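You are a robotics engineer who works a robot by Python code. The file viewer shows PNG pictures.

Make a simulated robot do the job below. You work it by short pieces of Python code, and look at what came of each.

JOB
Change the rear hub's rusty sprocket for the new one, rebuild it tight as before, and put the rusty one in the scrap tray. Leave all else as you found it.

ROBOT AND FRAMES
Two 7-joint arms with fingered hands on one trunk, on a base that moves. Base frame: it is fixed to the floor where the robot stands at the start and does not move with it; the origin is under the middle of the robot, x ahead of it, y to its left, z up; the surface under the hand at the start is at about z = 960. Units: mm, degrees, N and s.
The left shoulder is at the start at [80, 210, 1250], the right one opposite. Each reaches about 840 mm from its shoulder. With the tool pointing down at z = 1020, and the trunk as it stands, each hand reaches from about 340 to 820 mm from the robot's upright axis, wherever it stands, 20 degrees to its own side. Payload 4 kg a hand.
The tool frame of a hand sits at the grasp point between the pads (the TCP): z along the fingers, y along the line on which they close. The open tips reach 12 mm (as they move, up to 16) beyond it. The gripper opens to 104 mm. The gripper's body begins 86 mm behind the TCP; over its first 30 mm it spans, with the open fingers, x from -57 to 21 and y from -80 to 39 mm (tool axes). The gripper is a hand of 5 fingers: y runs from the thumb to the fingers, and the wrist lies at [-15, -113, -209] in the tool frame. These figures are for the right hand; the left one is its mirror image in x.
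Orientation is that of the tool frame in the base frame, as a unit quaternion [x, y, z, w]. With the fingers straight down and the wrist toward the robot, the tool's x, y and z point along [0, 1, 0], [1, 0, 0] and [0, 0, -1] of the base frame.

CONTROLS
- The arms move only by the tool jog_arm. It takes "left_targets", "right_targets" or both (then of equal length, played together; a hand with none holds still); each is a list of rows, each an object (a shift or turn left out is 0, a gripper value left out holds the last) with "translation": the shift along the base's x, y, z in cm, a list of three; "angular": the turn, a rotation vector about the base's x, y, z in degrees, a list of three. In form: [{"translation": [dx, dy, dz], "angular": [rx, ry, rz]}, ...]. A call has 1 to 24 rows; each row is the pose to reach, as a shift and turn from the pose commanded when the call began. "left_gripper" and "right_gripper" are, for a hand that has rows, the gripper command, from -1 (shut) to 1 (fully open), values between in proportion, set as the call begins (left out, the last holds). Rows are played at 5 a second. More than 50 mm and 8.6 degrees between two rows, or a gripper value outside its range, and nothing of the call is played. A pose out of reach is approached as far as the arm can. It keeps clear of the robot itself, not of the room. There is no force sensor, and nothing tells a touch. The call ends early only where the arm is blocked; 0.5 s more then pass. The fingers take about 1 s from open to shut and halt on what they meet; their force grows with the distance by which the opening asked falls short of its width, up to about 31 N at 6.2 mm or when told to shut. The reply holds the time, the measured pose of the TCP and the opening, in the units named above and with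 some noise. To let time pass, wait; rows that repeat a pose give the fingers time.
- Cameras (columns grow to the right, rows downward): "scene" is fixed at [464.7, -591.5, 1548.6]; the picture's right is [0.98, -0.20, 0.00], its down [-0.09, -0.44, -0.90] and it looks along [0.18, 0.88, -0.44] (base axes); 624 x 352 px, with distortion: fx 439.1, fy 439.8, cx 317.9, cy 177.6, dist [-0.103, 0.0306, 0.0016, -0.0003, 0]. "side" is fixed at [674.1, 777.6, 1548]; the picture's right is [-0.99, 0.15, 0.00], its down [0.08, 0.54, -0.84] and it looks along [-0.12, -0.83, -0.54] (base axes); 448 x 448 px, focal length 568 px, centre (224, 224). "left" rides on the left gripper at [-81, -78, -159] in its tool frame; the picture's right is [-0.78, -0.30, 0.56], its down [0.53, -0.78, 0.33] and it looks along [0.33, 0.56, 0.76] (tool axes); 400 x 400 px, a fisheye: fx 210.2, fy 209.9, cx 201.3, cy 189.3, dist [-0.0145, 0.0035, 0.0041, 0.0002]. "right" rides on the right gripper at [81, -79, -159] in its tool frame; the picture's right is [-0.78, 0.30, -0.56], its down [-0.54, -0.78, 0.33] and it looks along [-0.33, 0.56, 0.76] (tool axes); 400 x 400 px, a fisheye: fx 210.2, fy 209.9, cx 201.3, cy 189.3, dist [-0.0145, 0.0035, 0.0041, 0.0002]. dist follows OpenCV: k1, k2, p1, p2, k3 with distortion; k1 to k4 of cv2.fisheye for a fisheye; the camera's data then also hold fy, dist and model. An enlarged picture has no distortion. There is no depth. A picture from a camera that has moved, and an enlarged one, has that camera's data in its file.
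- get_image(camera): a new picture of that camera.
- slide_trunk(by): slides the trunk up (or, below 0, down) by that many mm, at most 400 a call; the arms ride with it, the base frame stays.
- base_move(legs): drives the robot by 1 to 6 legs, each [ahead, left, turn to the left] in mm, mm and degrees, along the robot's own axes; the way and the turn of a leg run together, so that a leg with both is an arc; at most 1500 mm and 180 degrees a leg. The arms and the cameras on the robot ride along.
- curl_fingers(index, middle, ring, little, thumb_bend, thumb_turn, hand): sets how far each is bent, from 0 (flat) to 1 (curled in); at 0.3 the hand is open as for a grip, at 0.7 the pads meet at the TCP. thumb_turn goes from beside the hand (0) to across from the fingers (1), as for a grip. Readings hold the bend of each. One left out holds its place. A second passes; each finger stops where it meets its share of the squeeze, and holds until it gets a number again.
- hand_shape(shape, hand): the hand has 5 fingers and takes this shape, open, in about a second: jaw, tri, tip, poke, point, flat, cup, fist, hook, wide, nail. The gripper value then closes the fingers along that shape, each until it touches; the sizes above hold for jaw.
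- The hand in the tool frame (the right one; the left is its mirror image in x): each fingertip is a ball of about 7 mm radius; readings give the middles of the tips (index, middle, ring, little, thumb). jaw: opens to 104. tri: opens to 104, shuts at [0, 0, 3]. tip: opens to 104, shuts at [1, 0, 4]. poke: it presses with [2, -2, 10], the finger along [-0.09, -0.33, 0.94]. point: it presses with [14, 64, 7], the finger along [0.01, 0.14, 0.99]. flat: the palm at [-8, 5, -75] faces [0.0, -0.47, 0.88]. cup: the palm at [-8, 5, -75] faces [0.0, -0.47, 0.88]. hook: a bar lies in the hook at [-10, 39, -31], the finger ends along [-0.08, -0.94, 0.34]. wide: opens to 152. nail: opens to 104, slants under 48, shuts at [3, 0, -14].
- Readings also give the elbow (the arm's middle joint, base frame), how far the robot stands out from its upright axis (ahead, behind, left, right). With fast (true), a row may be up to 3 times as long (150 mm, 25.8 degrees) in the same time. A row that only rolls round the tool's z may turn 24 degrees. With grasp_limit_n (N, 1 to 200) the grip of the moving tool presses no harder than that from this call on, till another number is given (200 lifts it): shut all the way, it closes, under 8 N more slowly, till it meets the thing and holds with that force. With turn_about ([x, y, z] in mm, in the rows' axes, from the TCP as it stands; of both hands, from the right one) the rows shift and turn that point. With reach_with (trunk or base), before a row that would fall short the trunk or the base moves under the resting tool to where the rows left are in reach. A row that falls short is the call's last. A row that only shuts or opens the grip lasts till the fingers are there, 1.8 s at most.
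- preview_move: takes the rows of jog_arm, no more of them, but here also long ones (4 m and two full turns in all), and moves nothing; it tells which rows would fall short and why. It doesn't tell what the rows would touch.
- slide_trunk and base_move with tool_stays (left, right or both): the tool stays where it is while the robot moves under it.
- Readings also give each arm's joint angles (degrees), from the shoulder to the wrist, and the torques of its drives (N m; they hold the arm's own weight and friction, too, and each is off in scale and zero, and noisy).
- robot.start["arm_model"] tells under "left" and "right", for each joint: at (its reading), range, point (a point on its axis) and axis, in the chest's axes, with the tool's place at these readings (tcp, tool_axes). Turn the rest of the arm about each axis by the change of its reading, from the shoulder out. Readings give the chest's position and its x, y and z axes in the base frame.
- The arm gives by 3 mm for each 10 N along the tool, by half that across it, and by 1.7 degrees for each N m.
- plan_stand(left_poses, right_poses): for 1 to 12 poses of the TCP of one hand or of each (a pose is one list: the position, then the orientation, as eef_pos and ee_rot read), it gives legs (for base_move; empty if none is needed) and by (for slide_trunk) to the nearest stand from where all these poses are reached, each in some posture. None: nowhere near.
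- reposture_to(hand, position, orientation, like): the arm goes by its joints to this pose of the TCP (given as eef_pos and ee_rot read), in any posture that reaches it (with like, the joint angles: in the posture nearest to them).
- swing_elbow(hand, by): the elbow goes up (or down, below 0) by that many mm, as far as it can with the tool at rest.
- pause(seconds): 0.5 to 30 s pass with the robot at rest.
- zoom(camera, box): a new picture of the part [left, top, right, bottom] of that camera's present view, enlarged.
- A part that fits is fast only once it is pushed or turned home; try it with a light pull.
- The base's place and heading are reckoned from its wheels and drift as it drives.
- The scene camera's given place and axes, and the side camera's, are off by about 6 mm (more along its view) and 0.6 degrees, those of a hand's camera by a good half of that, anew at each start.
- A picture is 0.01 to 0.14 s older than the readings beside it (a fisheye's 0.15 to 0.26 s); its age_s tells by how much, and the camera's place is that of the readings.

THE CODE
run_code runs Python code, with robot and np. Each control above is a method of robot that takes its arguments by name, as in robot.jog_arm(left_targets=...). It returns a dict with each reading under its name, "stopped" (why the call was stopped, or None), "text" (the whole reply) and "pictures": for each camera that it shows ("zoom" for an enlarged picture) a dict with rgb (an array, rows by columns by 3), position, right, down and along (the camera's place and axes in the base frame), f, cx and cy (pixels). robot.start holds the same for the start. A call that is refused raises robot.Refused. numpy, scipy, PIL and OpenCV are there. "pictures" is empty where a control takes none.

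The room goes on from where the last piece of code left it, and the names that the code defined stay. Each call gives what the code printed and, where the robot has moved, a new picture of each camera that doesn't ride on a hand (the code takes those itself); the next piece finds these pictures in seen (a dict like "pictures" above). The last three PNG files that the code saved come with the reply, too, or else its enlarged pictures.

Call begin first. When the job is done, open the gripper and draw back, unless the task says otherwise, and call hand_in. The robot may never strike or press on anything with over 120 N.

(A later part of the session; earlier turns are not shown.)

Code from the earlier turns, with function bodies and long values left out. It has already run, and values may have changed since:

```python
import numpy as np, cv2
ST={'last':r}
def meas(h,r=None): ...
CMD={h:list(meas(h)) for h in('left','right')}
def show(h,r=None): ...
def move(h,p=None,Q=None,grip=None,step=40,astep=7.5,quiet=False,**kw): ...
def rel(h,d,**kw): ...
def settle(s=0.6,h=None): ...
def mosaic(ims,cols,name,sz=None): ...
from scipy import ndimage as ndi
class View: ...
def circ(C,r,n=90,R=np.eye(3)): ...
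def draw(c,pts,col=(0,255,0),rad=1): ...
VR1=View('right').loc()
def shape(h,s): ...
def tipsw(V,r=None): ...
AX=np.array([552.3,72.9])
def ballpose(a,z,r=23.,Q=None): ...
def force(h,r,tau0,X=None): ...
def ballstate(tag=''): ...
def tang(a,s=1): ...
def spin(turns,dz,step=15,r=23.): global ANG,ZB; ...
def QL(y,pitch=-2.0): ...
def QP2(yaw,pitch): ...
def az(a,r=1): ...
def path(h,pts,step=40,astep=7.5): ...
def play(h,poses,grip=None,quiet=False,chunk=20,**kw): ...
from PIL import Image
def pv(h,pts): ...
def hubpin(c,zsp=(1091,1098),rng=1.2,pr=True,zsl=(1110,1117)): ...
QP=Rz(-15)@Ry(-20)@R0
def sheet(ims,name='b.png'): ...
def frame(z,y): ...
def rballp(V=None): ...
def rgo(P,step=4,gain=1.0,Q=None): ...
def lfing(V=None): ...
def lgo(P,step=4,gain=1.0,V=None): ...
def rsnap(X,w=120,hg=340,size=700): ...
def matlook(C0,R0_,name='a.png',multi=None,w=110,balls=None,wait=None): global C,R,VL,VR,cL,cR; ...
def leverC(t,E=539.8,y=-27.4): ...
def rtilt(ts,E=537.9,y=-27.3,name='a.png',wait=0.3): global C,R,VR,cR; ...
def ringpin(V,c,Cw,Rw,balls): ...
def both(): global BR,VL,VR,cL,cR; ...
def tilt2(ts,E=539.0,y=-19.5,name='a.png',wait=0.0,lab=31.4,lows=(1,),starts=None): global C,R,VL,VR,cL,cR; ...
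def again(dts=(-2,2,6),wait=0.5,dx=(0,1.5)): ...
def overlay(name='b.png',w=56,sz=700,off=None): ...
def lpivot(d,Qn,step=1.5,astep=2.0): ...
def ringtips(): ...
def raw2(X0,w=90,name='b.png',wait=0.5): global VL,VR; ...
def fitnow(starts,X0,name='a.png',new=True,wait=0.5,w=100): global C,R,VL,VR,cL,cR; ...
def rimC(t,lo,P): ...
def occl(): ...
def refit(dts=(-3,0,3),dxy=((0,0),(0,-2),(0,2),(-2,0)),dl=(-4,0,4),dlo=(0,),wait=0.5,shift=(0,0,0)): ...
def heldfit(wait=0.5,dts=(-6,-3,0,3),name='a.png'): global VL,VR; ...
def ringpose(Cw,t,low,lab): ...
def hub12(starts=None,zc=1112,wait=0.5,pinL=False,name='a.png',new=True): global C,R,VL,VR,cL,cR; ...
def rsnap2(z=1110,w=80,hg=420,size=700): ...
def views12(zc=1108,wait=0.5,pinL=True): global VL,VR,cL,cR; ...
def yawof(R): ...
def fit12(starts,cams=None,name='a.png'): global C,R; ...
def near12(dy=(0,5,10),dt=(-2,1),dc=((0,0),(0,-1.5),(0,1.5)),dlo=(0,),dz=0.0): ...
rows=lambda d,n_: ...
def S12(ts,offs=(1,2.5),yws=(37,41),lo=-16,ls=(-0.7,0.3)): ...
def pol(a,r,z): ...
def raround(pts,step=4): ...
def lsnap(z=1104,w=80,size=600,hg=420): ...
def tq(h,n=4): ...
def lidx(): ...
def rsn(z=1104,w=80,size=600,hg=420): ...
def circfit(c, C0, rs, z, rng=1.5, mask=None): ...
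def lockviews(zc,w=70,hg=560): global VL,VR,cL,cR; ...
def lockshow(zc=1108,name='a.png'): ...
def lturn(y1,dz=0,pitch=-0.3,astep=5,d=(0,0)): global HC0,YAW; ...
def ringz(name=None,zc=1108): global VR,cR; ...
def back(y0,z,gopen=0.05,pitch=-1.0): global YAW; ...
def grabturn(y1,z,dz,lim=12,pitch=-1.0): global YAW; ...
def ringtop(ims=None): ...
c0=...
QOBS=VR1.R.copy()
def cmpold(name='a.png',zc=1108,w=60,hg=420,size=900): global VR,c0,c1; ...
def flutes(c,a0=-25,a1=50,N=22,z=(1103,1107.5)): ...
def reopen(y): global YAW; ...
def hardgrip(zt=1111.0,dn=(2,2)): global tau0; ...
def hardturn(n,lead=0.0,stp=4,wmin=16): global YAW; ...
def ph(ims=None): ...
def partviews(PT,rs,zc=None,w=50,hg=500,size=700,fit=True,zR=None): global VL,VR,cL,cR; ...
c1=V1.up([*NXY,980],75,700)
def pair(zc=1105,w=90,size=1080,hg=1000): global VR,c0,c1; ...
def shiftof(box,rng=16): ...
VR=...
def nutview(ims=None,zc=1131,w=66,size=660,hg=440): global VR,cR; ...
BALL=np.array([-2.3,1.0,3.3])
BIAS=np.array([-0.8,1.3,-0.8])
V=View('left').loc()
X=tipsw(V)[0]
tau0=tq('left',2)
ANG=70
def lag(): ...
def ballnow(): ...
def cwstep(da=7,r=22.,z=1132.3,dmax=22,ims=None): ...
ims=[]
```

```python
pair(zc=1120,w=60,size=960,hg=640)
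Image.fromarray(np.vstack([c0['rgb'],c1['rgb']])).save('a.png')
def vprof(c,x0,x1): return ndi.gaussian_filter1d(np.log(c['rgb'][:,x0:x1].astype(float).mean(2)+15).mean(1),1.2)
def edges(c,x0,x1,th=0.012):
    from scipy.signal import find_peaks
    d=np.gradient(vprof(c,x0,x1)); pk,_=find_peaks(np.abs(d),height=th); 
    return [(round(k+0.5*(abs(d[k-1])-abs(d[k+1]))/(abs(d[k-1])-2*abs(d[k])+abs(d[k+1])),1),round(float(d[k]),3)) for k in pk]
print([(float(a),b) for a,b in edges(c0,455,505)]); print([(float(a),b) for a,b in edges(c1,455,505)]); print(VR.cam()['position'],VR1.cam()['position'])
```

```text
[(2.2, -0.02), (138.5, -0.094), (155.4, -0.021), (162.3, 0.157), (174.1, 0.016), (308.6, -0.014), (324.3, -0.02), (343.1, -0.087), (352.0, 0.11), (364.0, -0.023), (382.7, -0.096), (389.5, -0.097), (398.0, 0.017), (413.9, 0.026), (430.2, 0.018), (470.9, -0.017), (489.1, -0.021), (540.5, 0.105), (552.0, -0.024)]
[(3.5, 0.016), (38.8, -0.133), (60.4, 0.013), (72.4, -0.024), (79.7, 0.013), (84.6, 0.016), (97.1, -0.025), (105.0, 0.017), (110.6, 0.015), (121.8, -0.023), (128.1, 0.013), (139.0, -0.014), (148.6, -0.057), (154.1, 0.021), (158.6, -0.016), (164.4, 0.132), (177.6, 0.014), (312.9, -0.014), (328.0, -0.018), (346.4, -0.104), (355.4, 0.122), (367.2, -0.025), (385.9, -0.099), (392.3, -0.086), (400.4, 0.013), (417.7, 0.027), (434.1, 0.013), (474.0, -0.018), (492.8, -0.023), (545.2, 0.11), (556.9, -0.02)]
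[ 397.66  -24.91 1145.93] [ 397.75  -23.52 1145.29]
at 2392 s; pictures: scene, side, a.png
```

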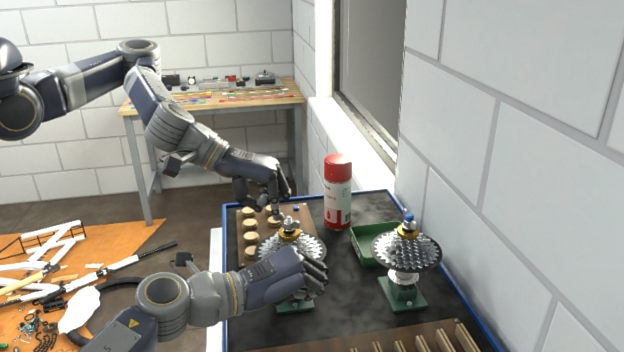

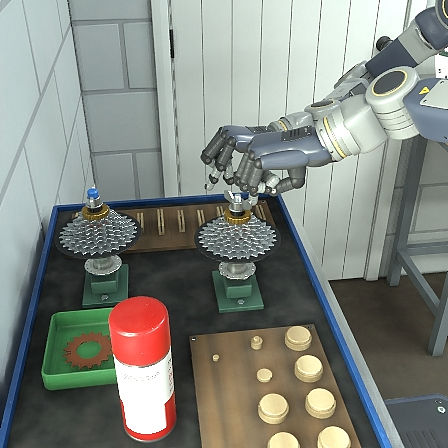

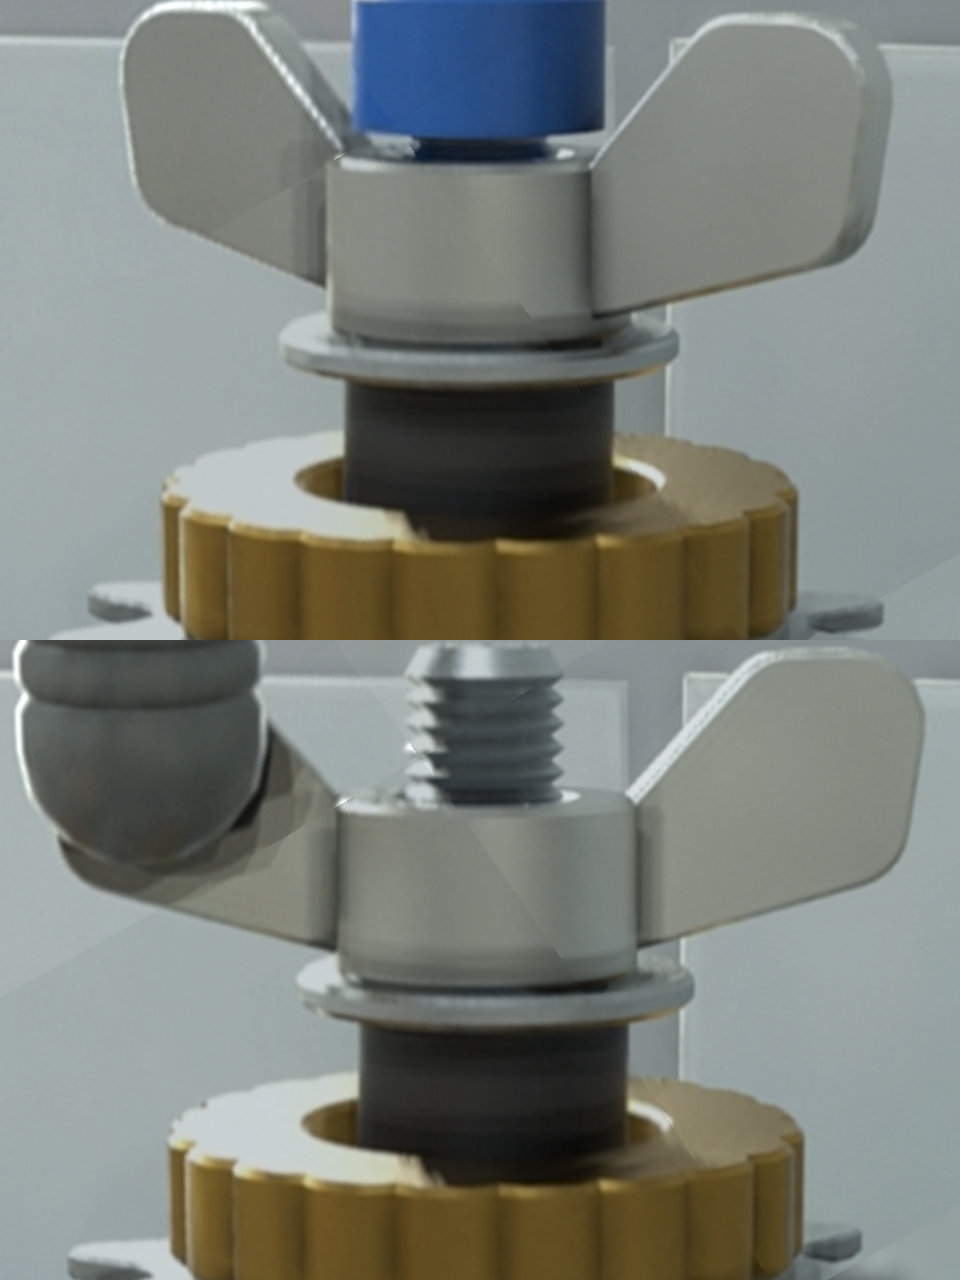

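```python
ims=[]
for k in range(6):
    a,rr,d=cwstep(da=6,dmax=15)
    if k%2: nutview(ims)
    if rr>26.5 or d>=15: break
sheet(ims,'a.png')
```

```text
dfl 10.0 ang 148.3 r 23.5 z 1132.2 tip [-1.8, 1.1, 4.3] F [-19.82  -4.09   6.85] Ft 13.9 M 0.33
dfl 11.5 ang 144.4 r 20.9 z 1133.0 tip [-1.8, 1.1, 4.3] F [-20.47  -4.27   6.95] Ft 15.4 M 0.32
dfl 12.1 ang 136.5 r 22.2 z 1133.4 tip [-1.8, 1.1, 4.3] F [-21.1   -5.25   6.72] Ft 18.3 M 0.41
dfl 11.2 ang 137.4 r 23.4 z 1133.7 tip [-1.6, -1.3, 3.3] F [-24.39  -3.58   8.66] Ft 19.2 M 0.45
dfl 12.5 ang 133.1 r 22.3 z 1134.1 tip [-1.6, -1.3, 3.3] F [-24.65  -4.12  10.14] Ft 20.8 M 0.46
dfl 12.8 ang 135.4 r 20.8 z 1135.2 tip [-3.3, -2.2, 1.8] F [-25.33  -4.16   9.62] Ft 20.7 M 0.43
at 2397 s; pictures: scene, side, a.png
```

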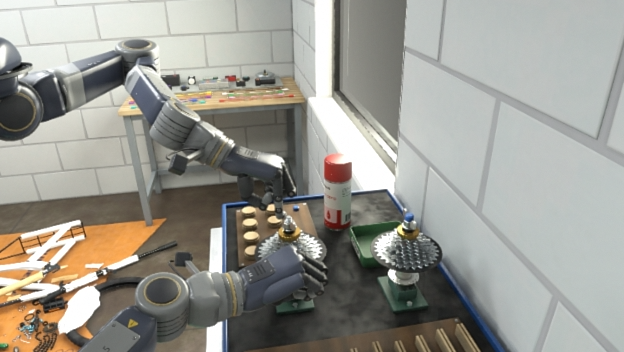

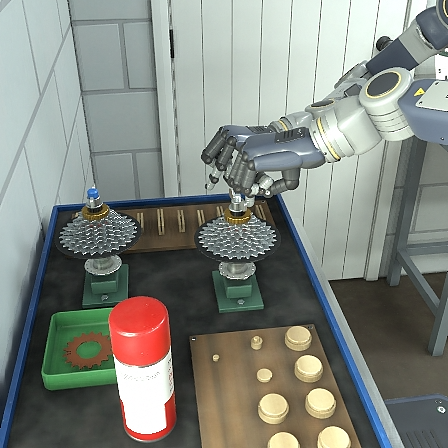

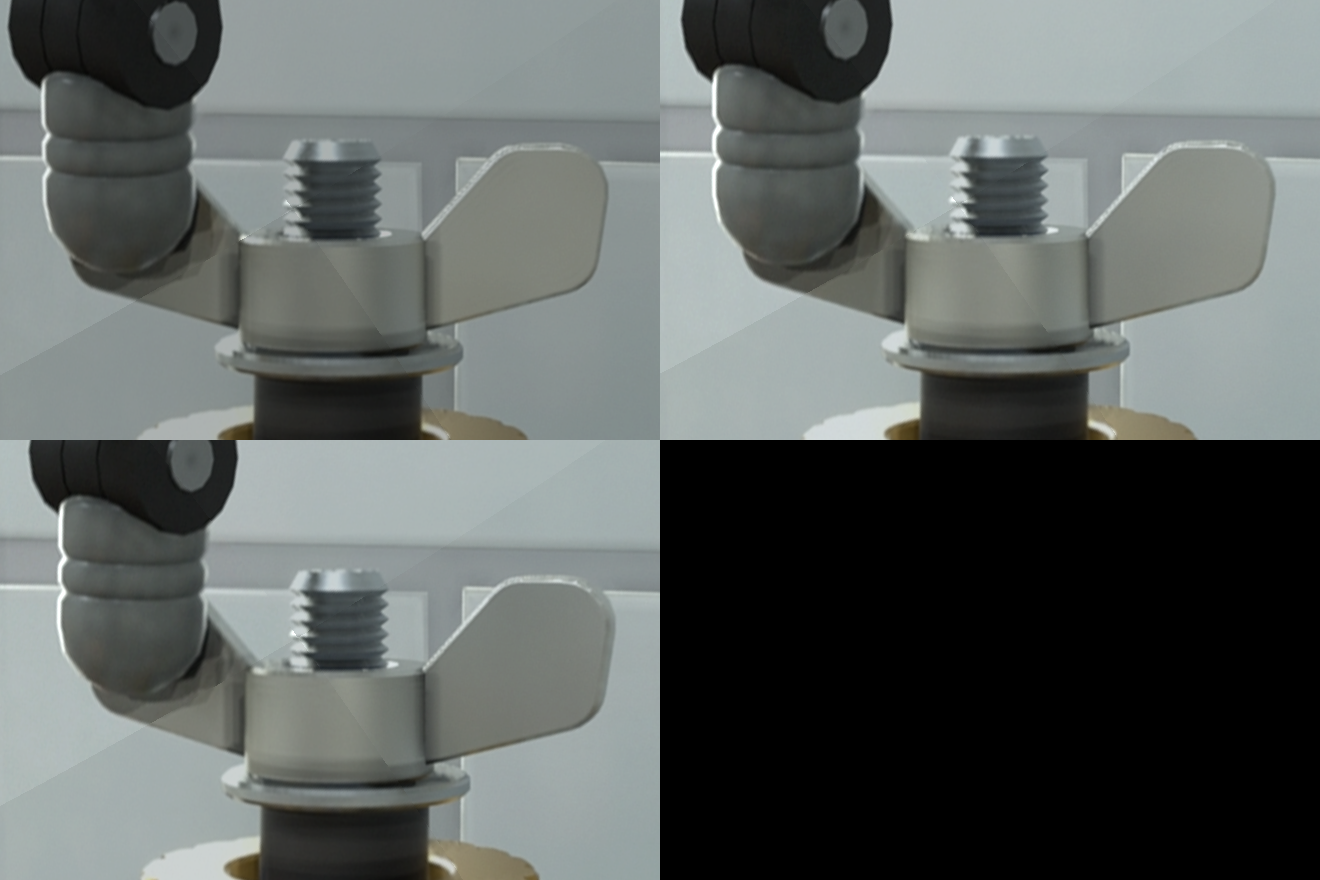

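```python
a,X=ballnow(); p,_=ballpose(a+12,1133,24); move('left',p,QP,step=2.5,quiet=True); ballstate('eased')
def wingang(name='b.png'):
    VL=View('left').loc(False); Tt=VL.top(np.array([*AX,1139.2]),33,10); Image.fromarray(Tt).save(name); return Tt
Tt=wingang(); print(Tt.shape)
pair(zc=1124,w=66,size=924,hg=560); Image.fromarray(np.vstack([c0['rgb'],c1['rgb']])).save('a.png')
```

```text
eased ang 135.4 r 18.8 z 1134.1 tip [-1.3, 7.7, 4.5] err [ 0.83 -0.42  0.74] F [-3.05  0.49  0.06]
(660, 660, 3)
at 2400 s; pictures: scene, side, b.png, a.png
```

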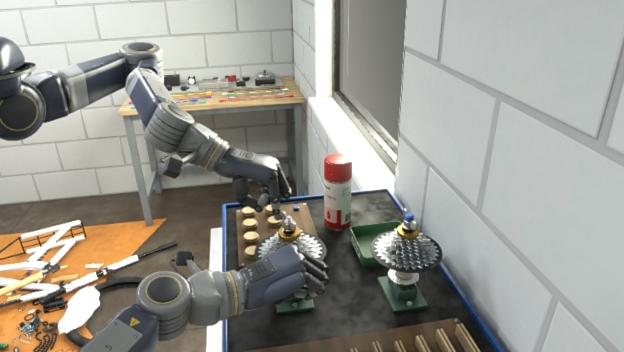

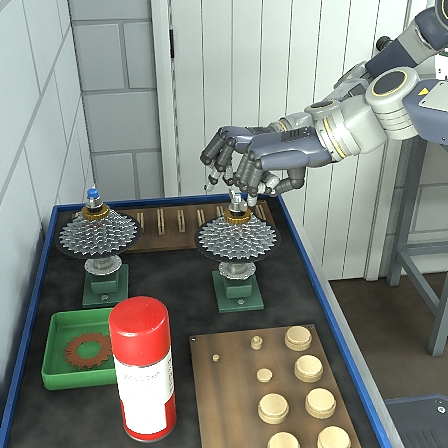

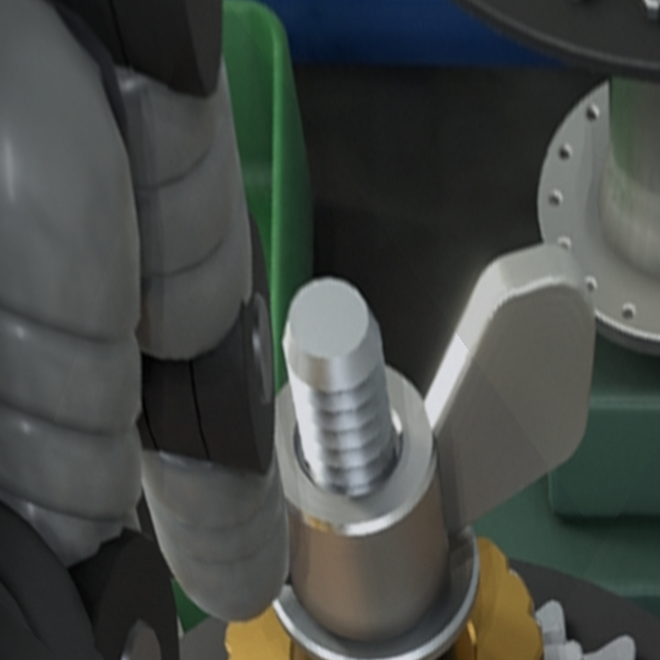

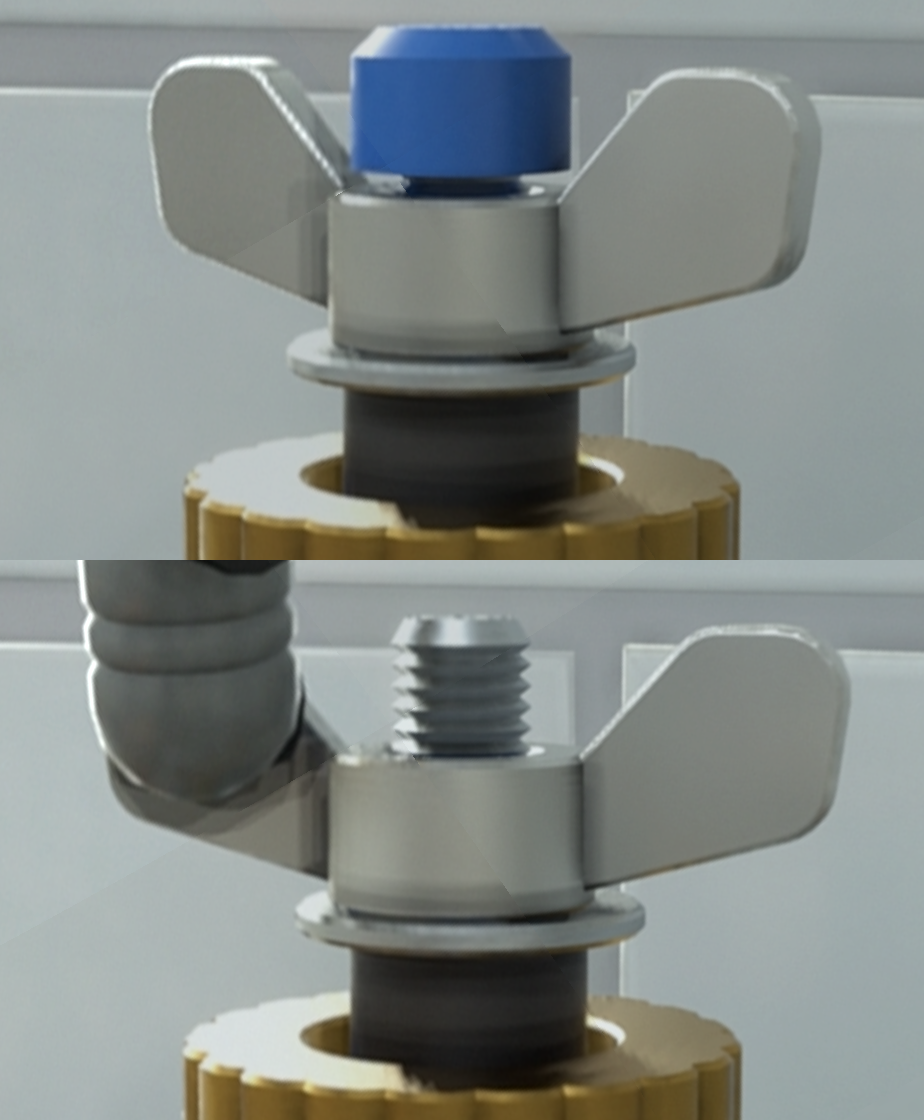

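```python
p,_=ballpose(165,1133,26); move('left',p,QP,step=2.5,quiet=True); settle(1.0); ballstate('clear')
p,_=ballpose(140,1132.5,26); move('left',p,QP,step=2.0,quiet=True); ballstate('near'); tau0=np.array(ST['last']['left_joint torques'])
def wang():
    VL=View('left',wait=0).loc(False); Tt=VL.top(np.array([*AX,1139.2]),33,10); return Tt
ims=[]
def push(d,rt=25.0,zt=1132.5):
    a,X=ballnow(); rr=np.hypot(*(X[:2]-AX)); w=a-20
    rel('left',-tang(w)*d+az(w)*np.clip((rt-rr)*0.4,-1,1)+[0,0,np.clip((zt-X[2])*0.3,-0.7,0.7)],step=1.5,quiet=True)
    a2,X2=ballnow(); F=force('left',ST['last'],tau0); rr=np.hypot(*(X2[:2]-AX)); e=meas('left')[0]-CMD['left'][0]
    print('ang %.1f r %.1f z %.1f'%(a2,rr,X2[2]),'tip',ST['last']['left_fingertips'][0],'err',e.round(1),'F',F,'Fn %.1f'%(F@tang(a2-20)),'M %.2f'%(F@tang(a2)*rr/1000))
    return a2,rr,F@tang(a2-20)
for k in range(10):
    a,rr,f=push(2.2)
    if k in (5,7,9): ims.append(cv2.resize(wang(),(440,440)))
    if rr>27.5 or f>27 or a<112: break
ims.append(cv2.resize(wang(),(440,440))); mosaic(ims,4,'a.png')
```

```text
clear ang 166.7 r 24.6 z 1133.4 tip [-2.7, 0.3, 2.9] err [ 2.82 -2.19  1.04] F [ 1.16 -0.68 -0.76]
near ang 139.5 r 25.8 z 1133.8 tip [-2.7, 0.3, 2.9] err [ 1.92 -1.07  1.94] F [ 2.8  -1.41 -1.71]
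ang 139.4 r 25.6 z 1133.0 tip [-2.7, 0.3, 2.9] err [ 0.  -2.   1.5] F [-1.77  1.08  1.33] Fn 1.0 M 0.01
ang 131.2 r 23.8 z 1131.9 tip [-2.7, 0.3, 2.9] err [ 1.8 -1.6  0.6] F [-3.18  1.49  2.06] Fn 2.4 M 0.03
ang 129.1 r 25.3 z 1132.3 tip [-2.1, -0.9, 3.1] err [ 0.5 -2.   1.4] F [-3.97  0.82  2.34] Fn 3.5 M 0.06
ang 129.4 r 26.7 z 1132.7 tip [-2.4, -2.8, 2.5] err [-0.6 -1.8  1.8] F [-6.06  0.55  3.44] Fn 5.5 M 0.12
ang 129.3 r 24.9 z 1132.5 tip [-3.8, -2.8, 2.5] err [-1.4 -1.9  1.7] F [-9.97  1.99  3.15] Fn 8.7 M 0.16
ang 128.8 r 26.2 z 1133.8 tip [-2.9, -4.1, 1.1] err [-2.7 -2.8  2.1] F [-14.99   2.03   5.32] Fn 13.5 M 0.27
ang 134.7 r 25.1 z 1132.8 tip [-3.6, -3.9, 1.3] err [-6.2 -4.9  1.5] F [-22.41   3.23   7.93] Fn 19.0 M 0.34
ang 125.1 r 24.3 z 1133.4 tip [-3.6, -3.9, 1.3] err [-4.5 -3.7  2.2] F [-22.83   2.83   7.01] Fn 21.3 M 0.41
ang 113.8 r 23.4 z 1131.6 tip [-1.6, -0.3, 3.5] err [-6.6 -3.9  1.6] F [-27.73   5.17   8.71] Fn 27.3 M 0.54
at 2412 s; pictures: scene, side, a.png
```

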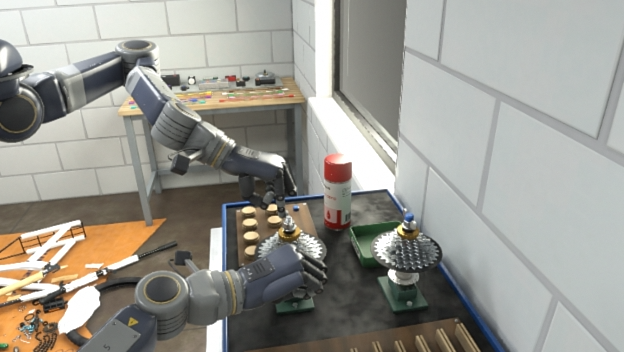

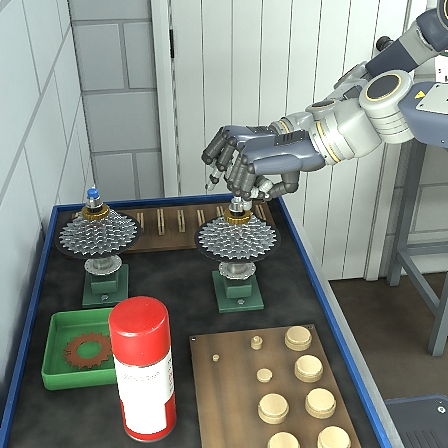

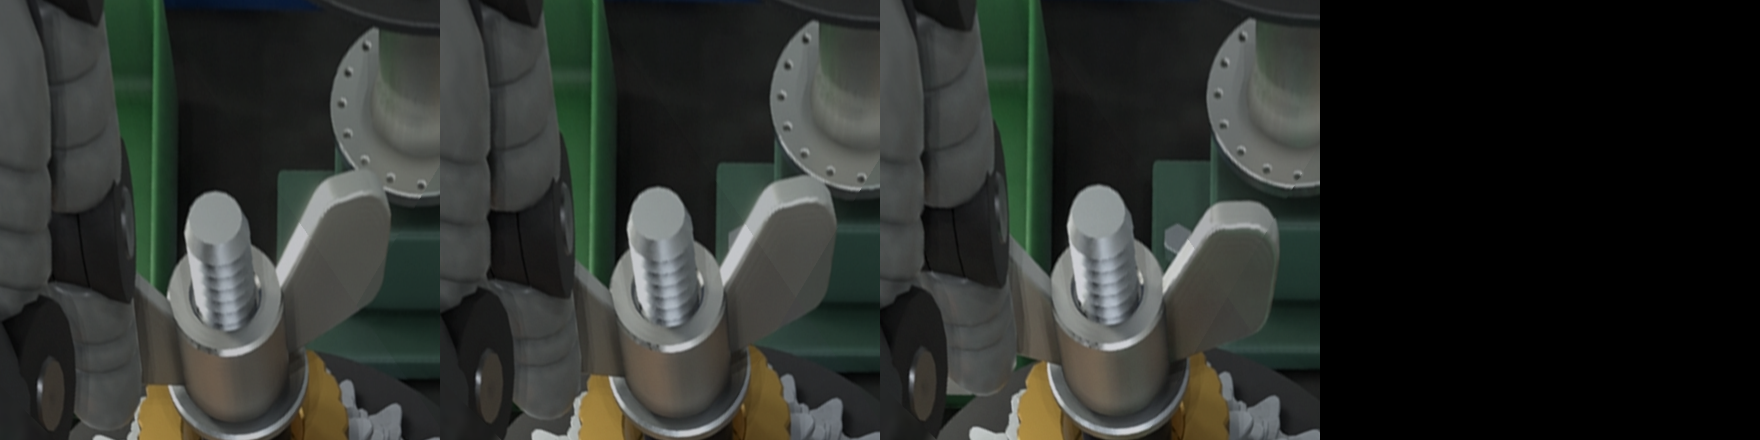

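```python
def wingcmp(name='a.png'):
    pair(zc=1126,w=66,size=924,hg=520); Image.fromarray(np.vstack([c0['rgb'],c1['rgb']])).save(name)
wingcmp('a.png'); ims=[wang()[180:460]]
for k in range(2):
    a,rr,f=push(1.6,rt=24.5); ims.append(wang()[180:460])
    if f>33 or rr>27: break
mosaic(ims,1,'c.png'); wingcmp('b.png')
```

```text
ang 113.1 r 23.1 z 1130.4 tip [-1.6, -0.3, 3.5] err [-7.7 -4.6  0.1] F [-27.44   4.2    7.95] Fn 27.2 M 0.54
ang 107.5 r 22.8 z 1133.0 tip [-1.6, -0.3, 3.5] err [-7.1 -4.8  2.1] F [-29.8    4.81   6.19] Fn 30.0 M 0.61
at 2414 s; pictures: scene, side, a.png, c.png, b.png
```

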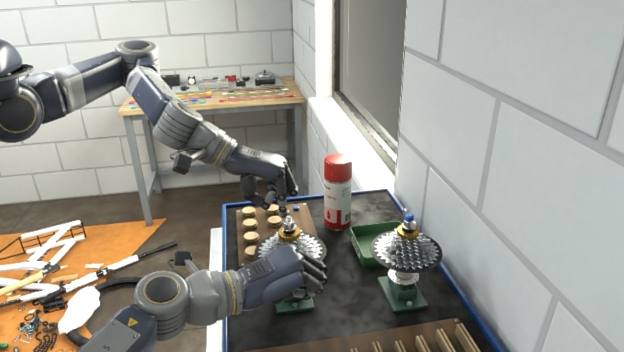

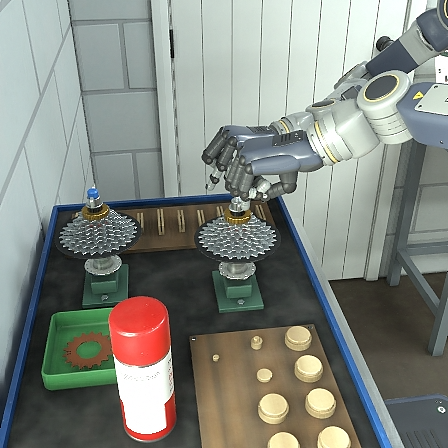

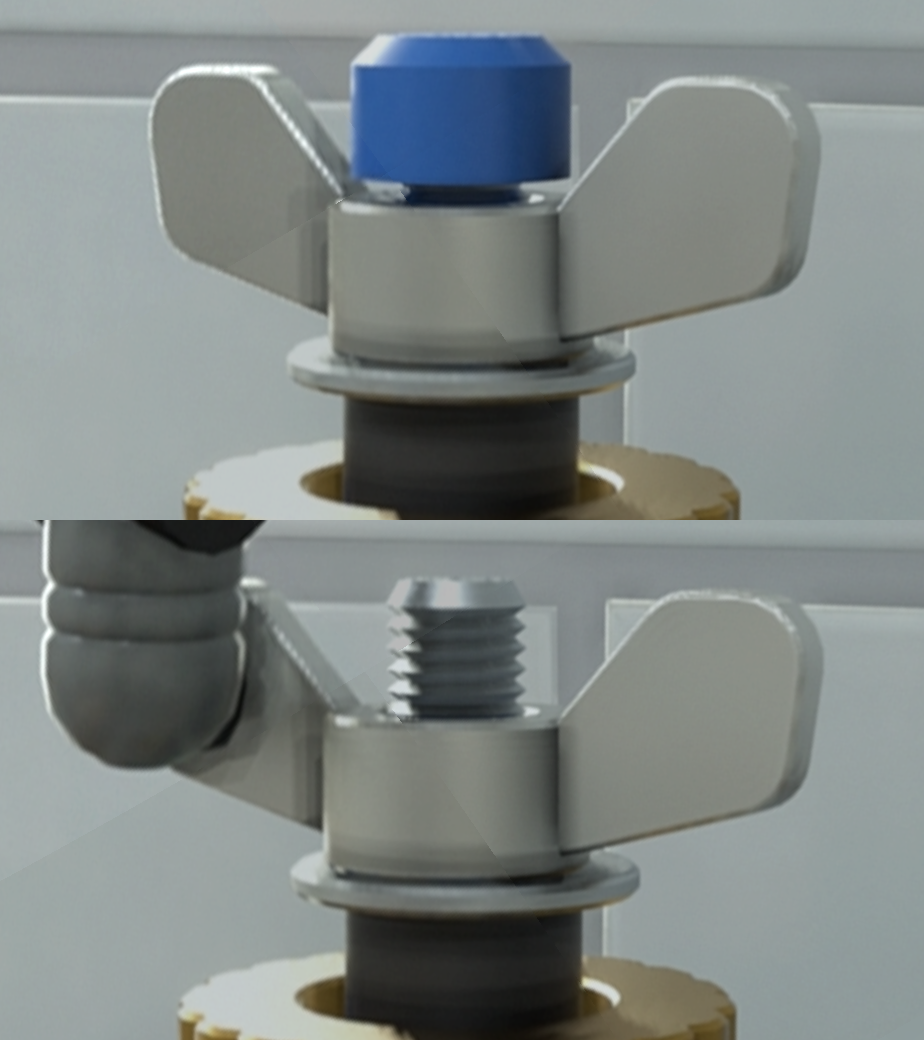

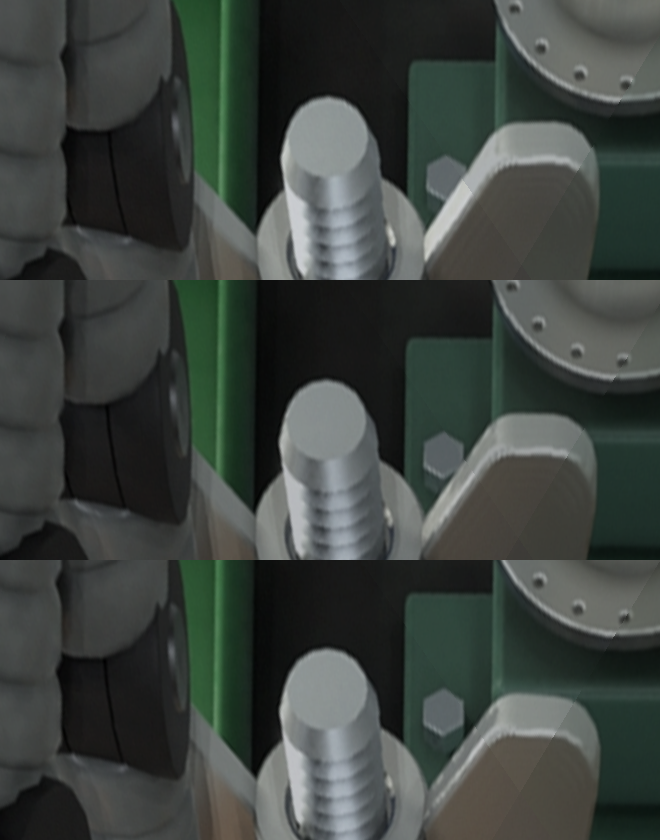

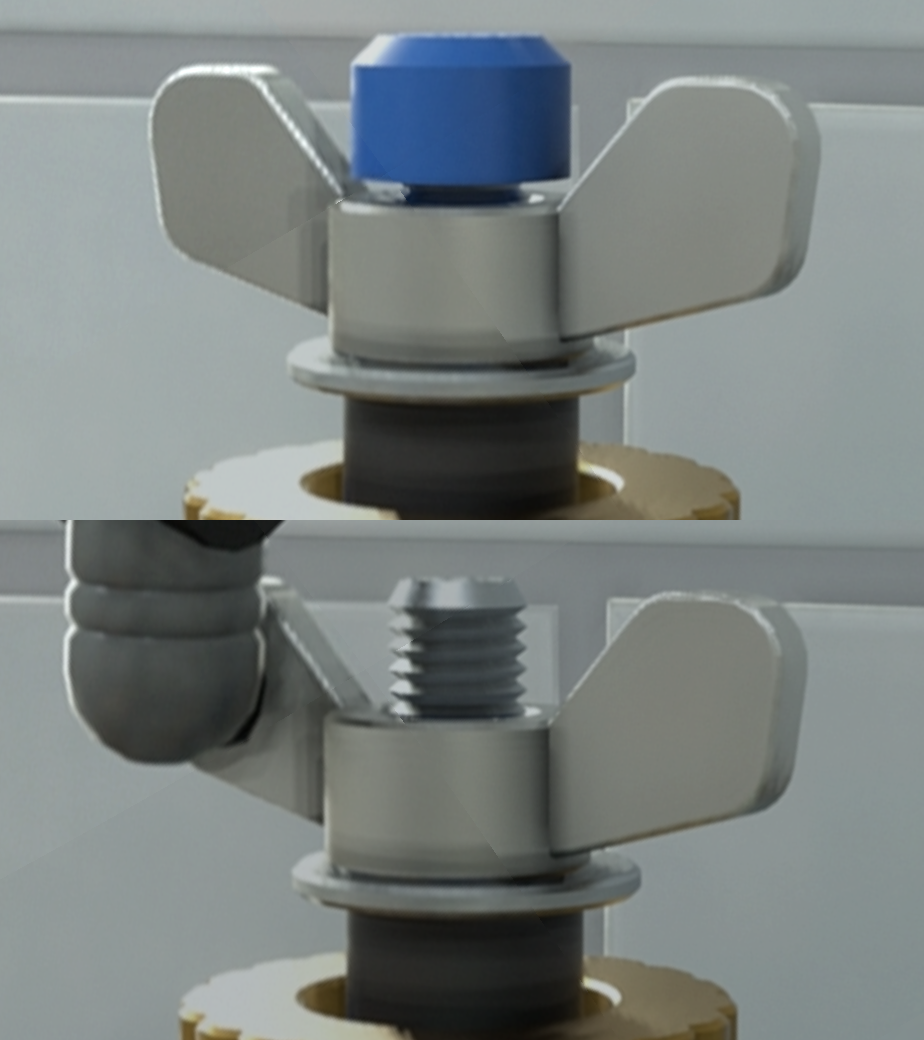

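```python
a,X=ballnow(); p,_=ballpose(a+18,1133,24); move('left',p,QP,step=2.5,quiet=True)
p,_=ballpose(150,1133,25); move('left',p,QP,step=3,quiet=True); settle(1.0); ballstate('clear')
pair(zc=1120,w=60,size=960,hg=640); e0=edges(c0,455,505,0.05); e1=edges(c1,455,505,0.05); print([float(a) for a,b in e0],[float(a) for a,b in e1],VR.cam()['position'])
move('left',*ballpose(150,1152,25),step=5,quiet=True); move('left',*ballpose(38,1152,23),step=10,quiet=True); move('left',*ballpose(38,1132.5,23),step=4,quiet=True)
play('left',[ballpose(a,1132.5,23) for a in(43,48,53)],quiet=True); tau0=np.array(ST['last']['left_joint torques']); ballstate('start')
ims=[wang()[180:480]]
for k in range(12):
    rel('left',[-1.8,0.1,0],quiet=True); a,X=ballstate(k)
    if k>=3: ims.append(wang()[180:480])
    if a>74 or X[2]>1137: break
mosaic([cv2.resize(i,(440,200)) for i in ims],3,'a.png')
```

```text
clear ang 153.1 r 24.1 z 1134.1 tip [-2.9, 0.5, 2.9] err [ 1.65 -2.46  1.64] F [-2.75  1.16  1.93]
[138.5, 162.3, 343.1, 352.0, 382.7, 389.5, 540.5] [29.0, 138.9, 151.8, 156.9, 339.9, 347.8, 378.6, 384.8, 537.4] [ 398.17  -23.12 1146.13]
start ang 51.6 r 23.8 z 1132.5 tip [-2.9, 0.5, 2.9] err [ 2.46 -0.63  0.54] F [-0. -0. -0.]
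0 ang 55.4 r 21.3 z 1133.4 tip [-2.9, 0.5, 2.9] err [ 1.56 -1.83  1.44] F [ 1.65 -0.44 -1.35]
1 ang 61.7 r 21.0 z 1132.3 tip [-2.9, 0.5, 2.9] err [ 1.26 -0.93  0.34] F [ 1.26 -0.35 -0.5 ]
2 ang 62.5 r 20.5 z 1131.9 tip [-2.9, 0.5, 2.9] err [ 2.56 -1.33 -0.06] F [1.29 0.03 0.28]
3 ang 62.3 r 20.4 z 1132.4 tip [-1.7, 2.0, 4.3] err [ 2.26 -2.23  1.24] F [ 3.29 -0.66 -0.97]
4 ang 63.9 r 20.7 z 1132.9 tip [-1.7, 2.0, 4.3] err [ 3.66 -1.83  1.74] F [ 7.04 -1.78 -1.  ]
5 ang 68.5 r 20.8 z 1131.2 tip [-1.8, 3.4, 4.7] err [ 2.56 -0.73 -0.06] F [ 3.54 -0.46  0.55]
6 ang 67.1 r 19.9 z 1132.8 tip [-2.0, 3.2, 4.0] err [ 4.96 -1.73  0.94] F [13.62 -2.59 -1.32]
7 ang 64.8 r 20.8 z 1133.8 tip [-1.0, 4.9, 4.1] err [ 6.06 -1.93  1.54] F [13.84 -2.92 -3.63]
8 ang 67.3 r 19.3 z 1134.2 tip [-4.0, 4.7, 4.4] err [ 7.26 -0.13  2.24] F [20.51 -2.82 -3.95]
9 ang 73.3 r 21.6 z 1134.4 tip [-0.9, 4.3, 4.2] err [ 7.46 -0.53  2.44] F [22.32 -4.47 -5.42]
10 ang 67.7 r 20.7 z 1132.9 tip [-0.3, 6.9, 5.2] err [ 8.06 -2.03  0.94] F [23.95 -5.29 -5.31]
11 ang 102.5 r 22.5 z 1134.0 tip [-2.5, -2.2, 1.6] err [7.16 0.37 1.84] F [20.77 -2.07 -4.27]
at 2432 s; pictures: scene, side, a.png
```

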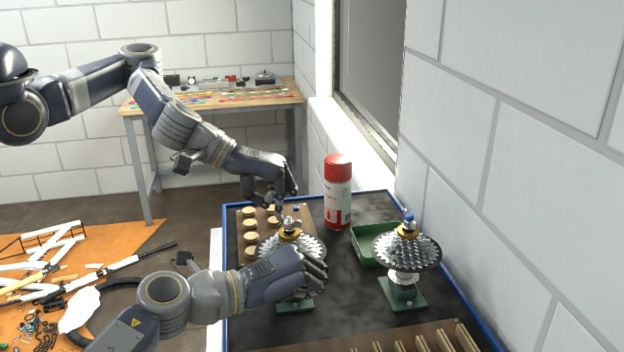

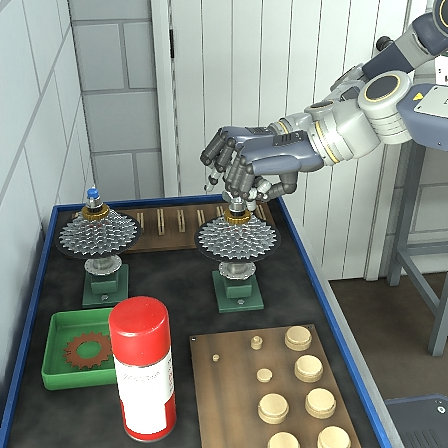

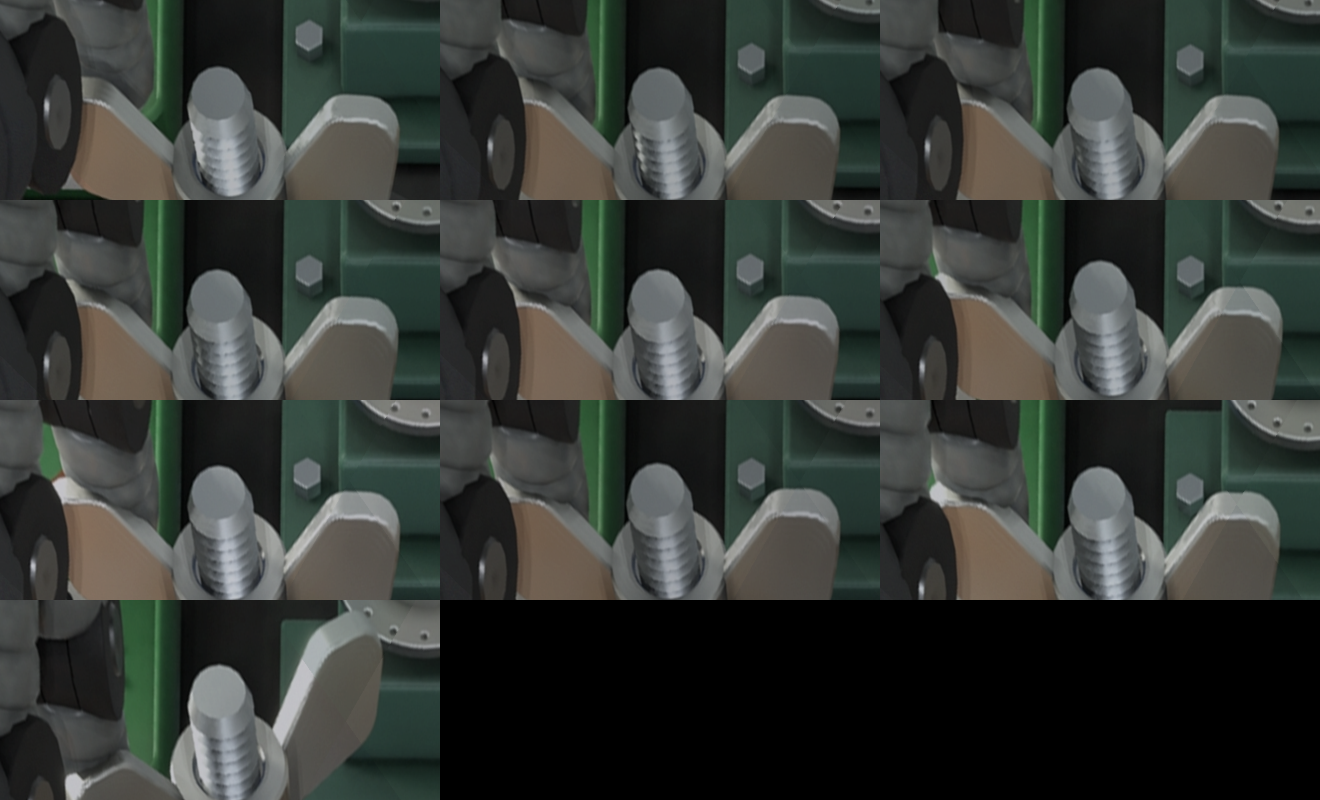

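```python
settle(); a,X=ballstate('now')
p,_=ballpose(a-20,1133,23); move('left',p,QP,step=2.5,quiet=True); ballstate('eased'); Tt=wang(); Image.fromarray(Tt).save('a.png')
rel('left',[0,0,40],step=6,quiet=True)
QOL=QP2(-15,-45)
pts=[([560,150,1185],QP),([577,205,1160],QOL),([577,207,1087],QOL)]
t=pv('left',pts); print(t); assert 'every row' in t
play('left',path('left',pts,step=20),quiet=True); show('left')
VL=View('left').loc(); cL=VL.up([*AX,1115],80,800,'b.png',hgt=640); print(VL.cam()['position'])
print(pv('right',[([570,-60,1190],QOBS),([560,-20,1200],QL(40,-10)),([552,73,1200],QL(50,-2)),([552,73,1108],QL(55,-2)),([552,73,1108],QL(0,-2))]))
```

```text
now ang 132.1 r 32.8 z 1134.1 tip [-4.0, -9.6, -1.4] err [-1.84  2.17  1.64] F [-5.64  4.52  0.58]
eased ang 132.5 r 33.5 z 1134.6 tip [-4.0, -9.6, -1.4] err [-1.55  0.73  1.64] F [-5.16  3.86 -1.19]
every row is in reach
left t 2438.1 pos [ 576.3  205.3 1086.2] err [-0.7 -1.7 -0.8] roterr [-0.19 -0.17 -0.1 ] w 0.0 J [78.9, 49.6, -101.9, 104.6, -11.6, -16.9, 60.9] stop None
left loc ['p1'] shift [ 0.9  -0.84  1.19 -0.03 -0.04 -0.01] res 0.4935943358368309 tcp [ 577.39  204.93 1088.39]
[ 394.74  173.26 1144.45]
every row is in reach
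at 2439 s; pictures: scene, side, a.png, b.png
```

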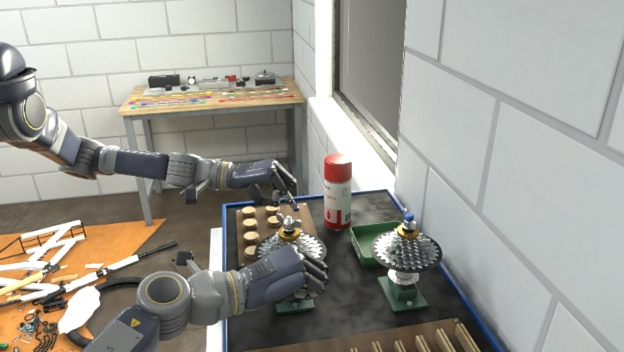

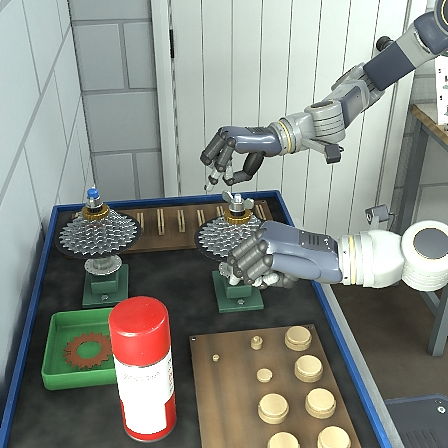

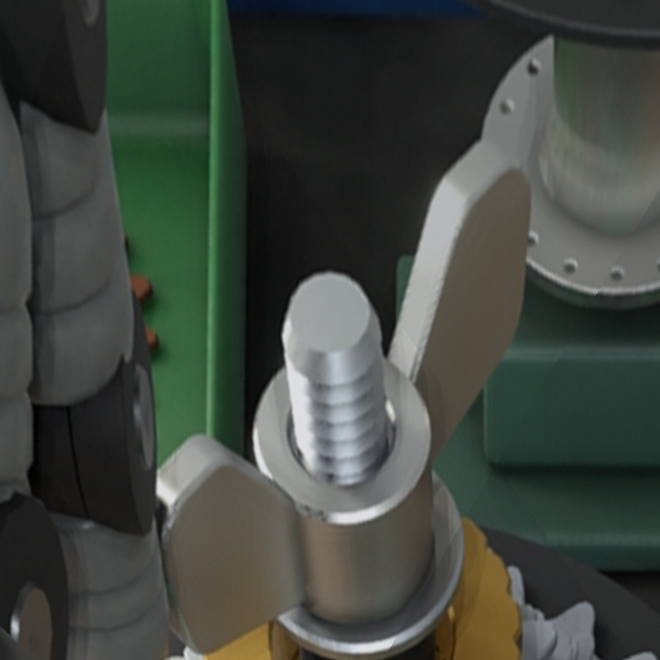

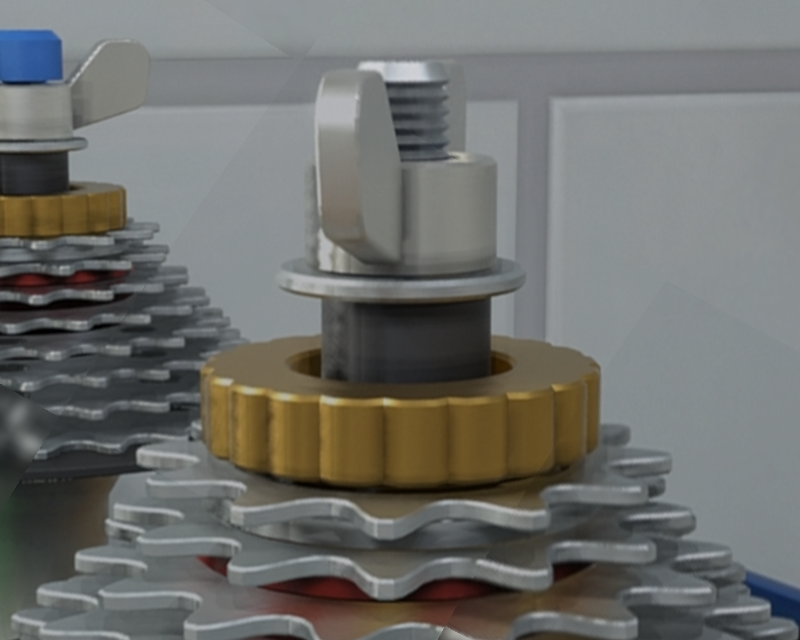

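```python
pts=[([570,-60,1190],QOBS),([560,-20,1200],QL(40,-10)),([552,73,1200],QL(62,-2))]
t=pv('right',pts+[([552,73,1106],QL(62,-2)),([552,73,1106],QL(10,-2))]); print(t); assert 'every row' in t
play('right',path('right',pts[:2],step=25),quiet=True); shape('right','tri')
play('right',path('right',pts[2:],step=25),grip=0.15,quiet=True,grasp_limit_n=10); move('right',[554,72,1160],step=10,quiet=True); show('right'); print(ST['last']['right_fingertips'],ST['last']['right_elbow'])
VR=View('right').loc(); cR=VR.up([*AX,1125],90,700,hgt=560); sR=hubpin(cR,None,zsl=(1112,1116)); VL=View('left',wait=0).loc(False); cL=VL.up([*AX,1135],110,700,hgt=560)
for cc in (cR,cL):
    draw(cc,circ([*AX,1109],20,40),(255,0,0),1); draw(cc,circ([*AX,1140.1],3.72,16),(255,0,0),1); draw(cc,tipsw(VR)[[0,1,4]],(0,255,0),3)
sheet([cR['rgb'],cL['rgb']],'a.png')
```

```text
every row is in reach
right t 2445.9 pos [ 551.    74.3 1161.8] err [-3.   2.3  1.8] roterr [-0.24 -0.03 -0.13] w 59.5 J [14.5, 89.4, -81.4, 73.2, 89.3, -59.1, -4.0] stop None
[[9.6, 36.9, 4.0], [-9.0, 36.5, 4.3], [-24.6, -6.9, -55.1], [-36.9, -7.8, -60.4], [0.2, -37.6, 3.0]] [366.4, -304.4, 1324.3]
right loc ['r1', 'p1', 'p2'] shift [-0.6  -0.15  0.05 -0.    0.04 -0.01] res 0.7950377613285162 tcp [ 551.38   73.51 1161.58]
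 pin [-0.25 -0.59]
at 2446 s; pictures: scene, side, a.png
```

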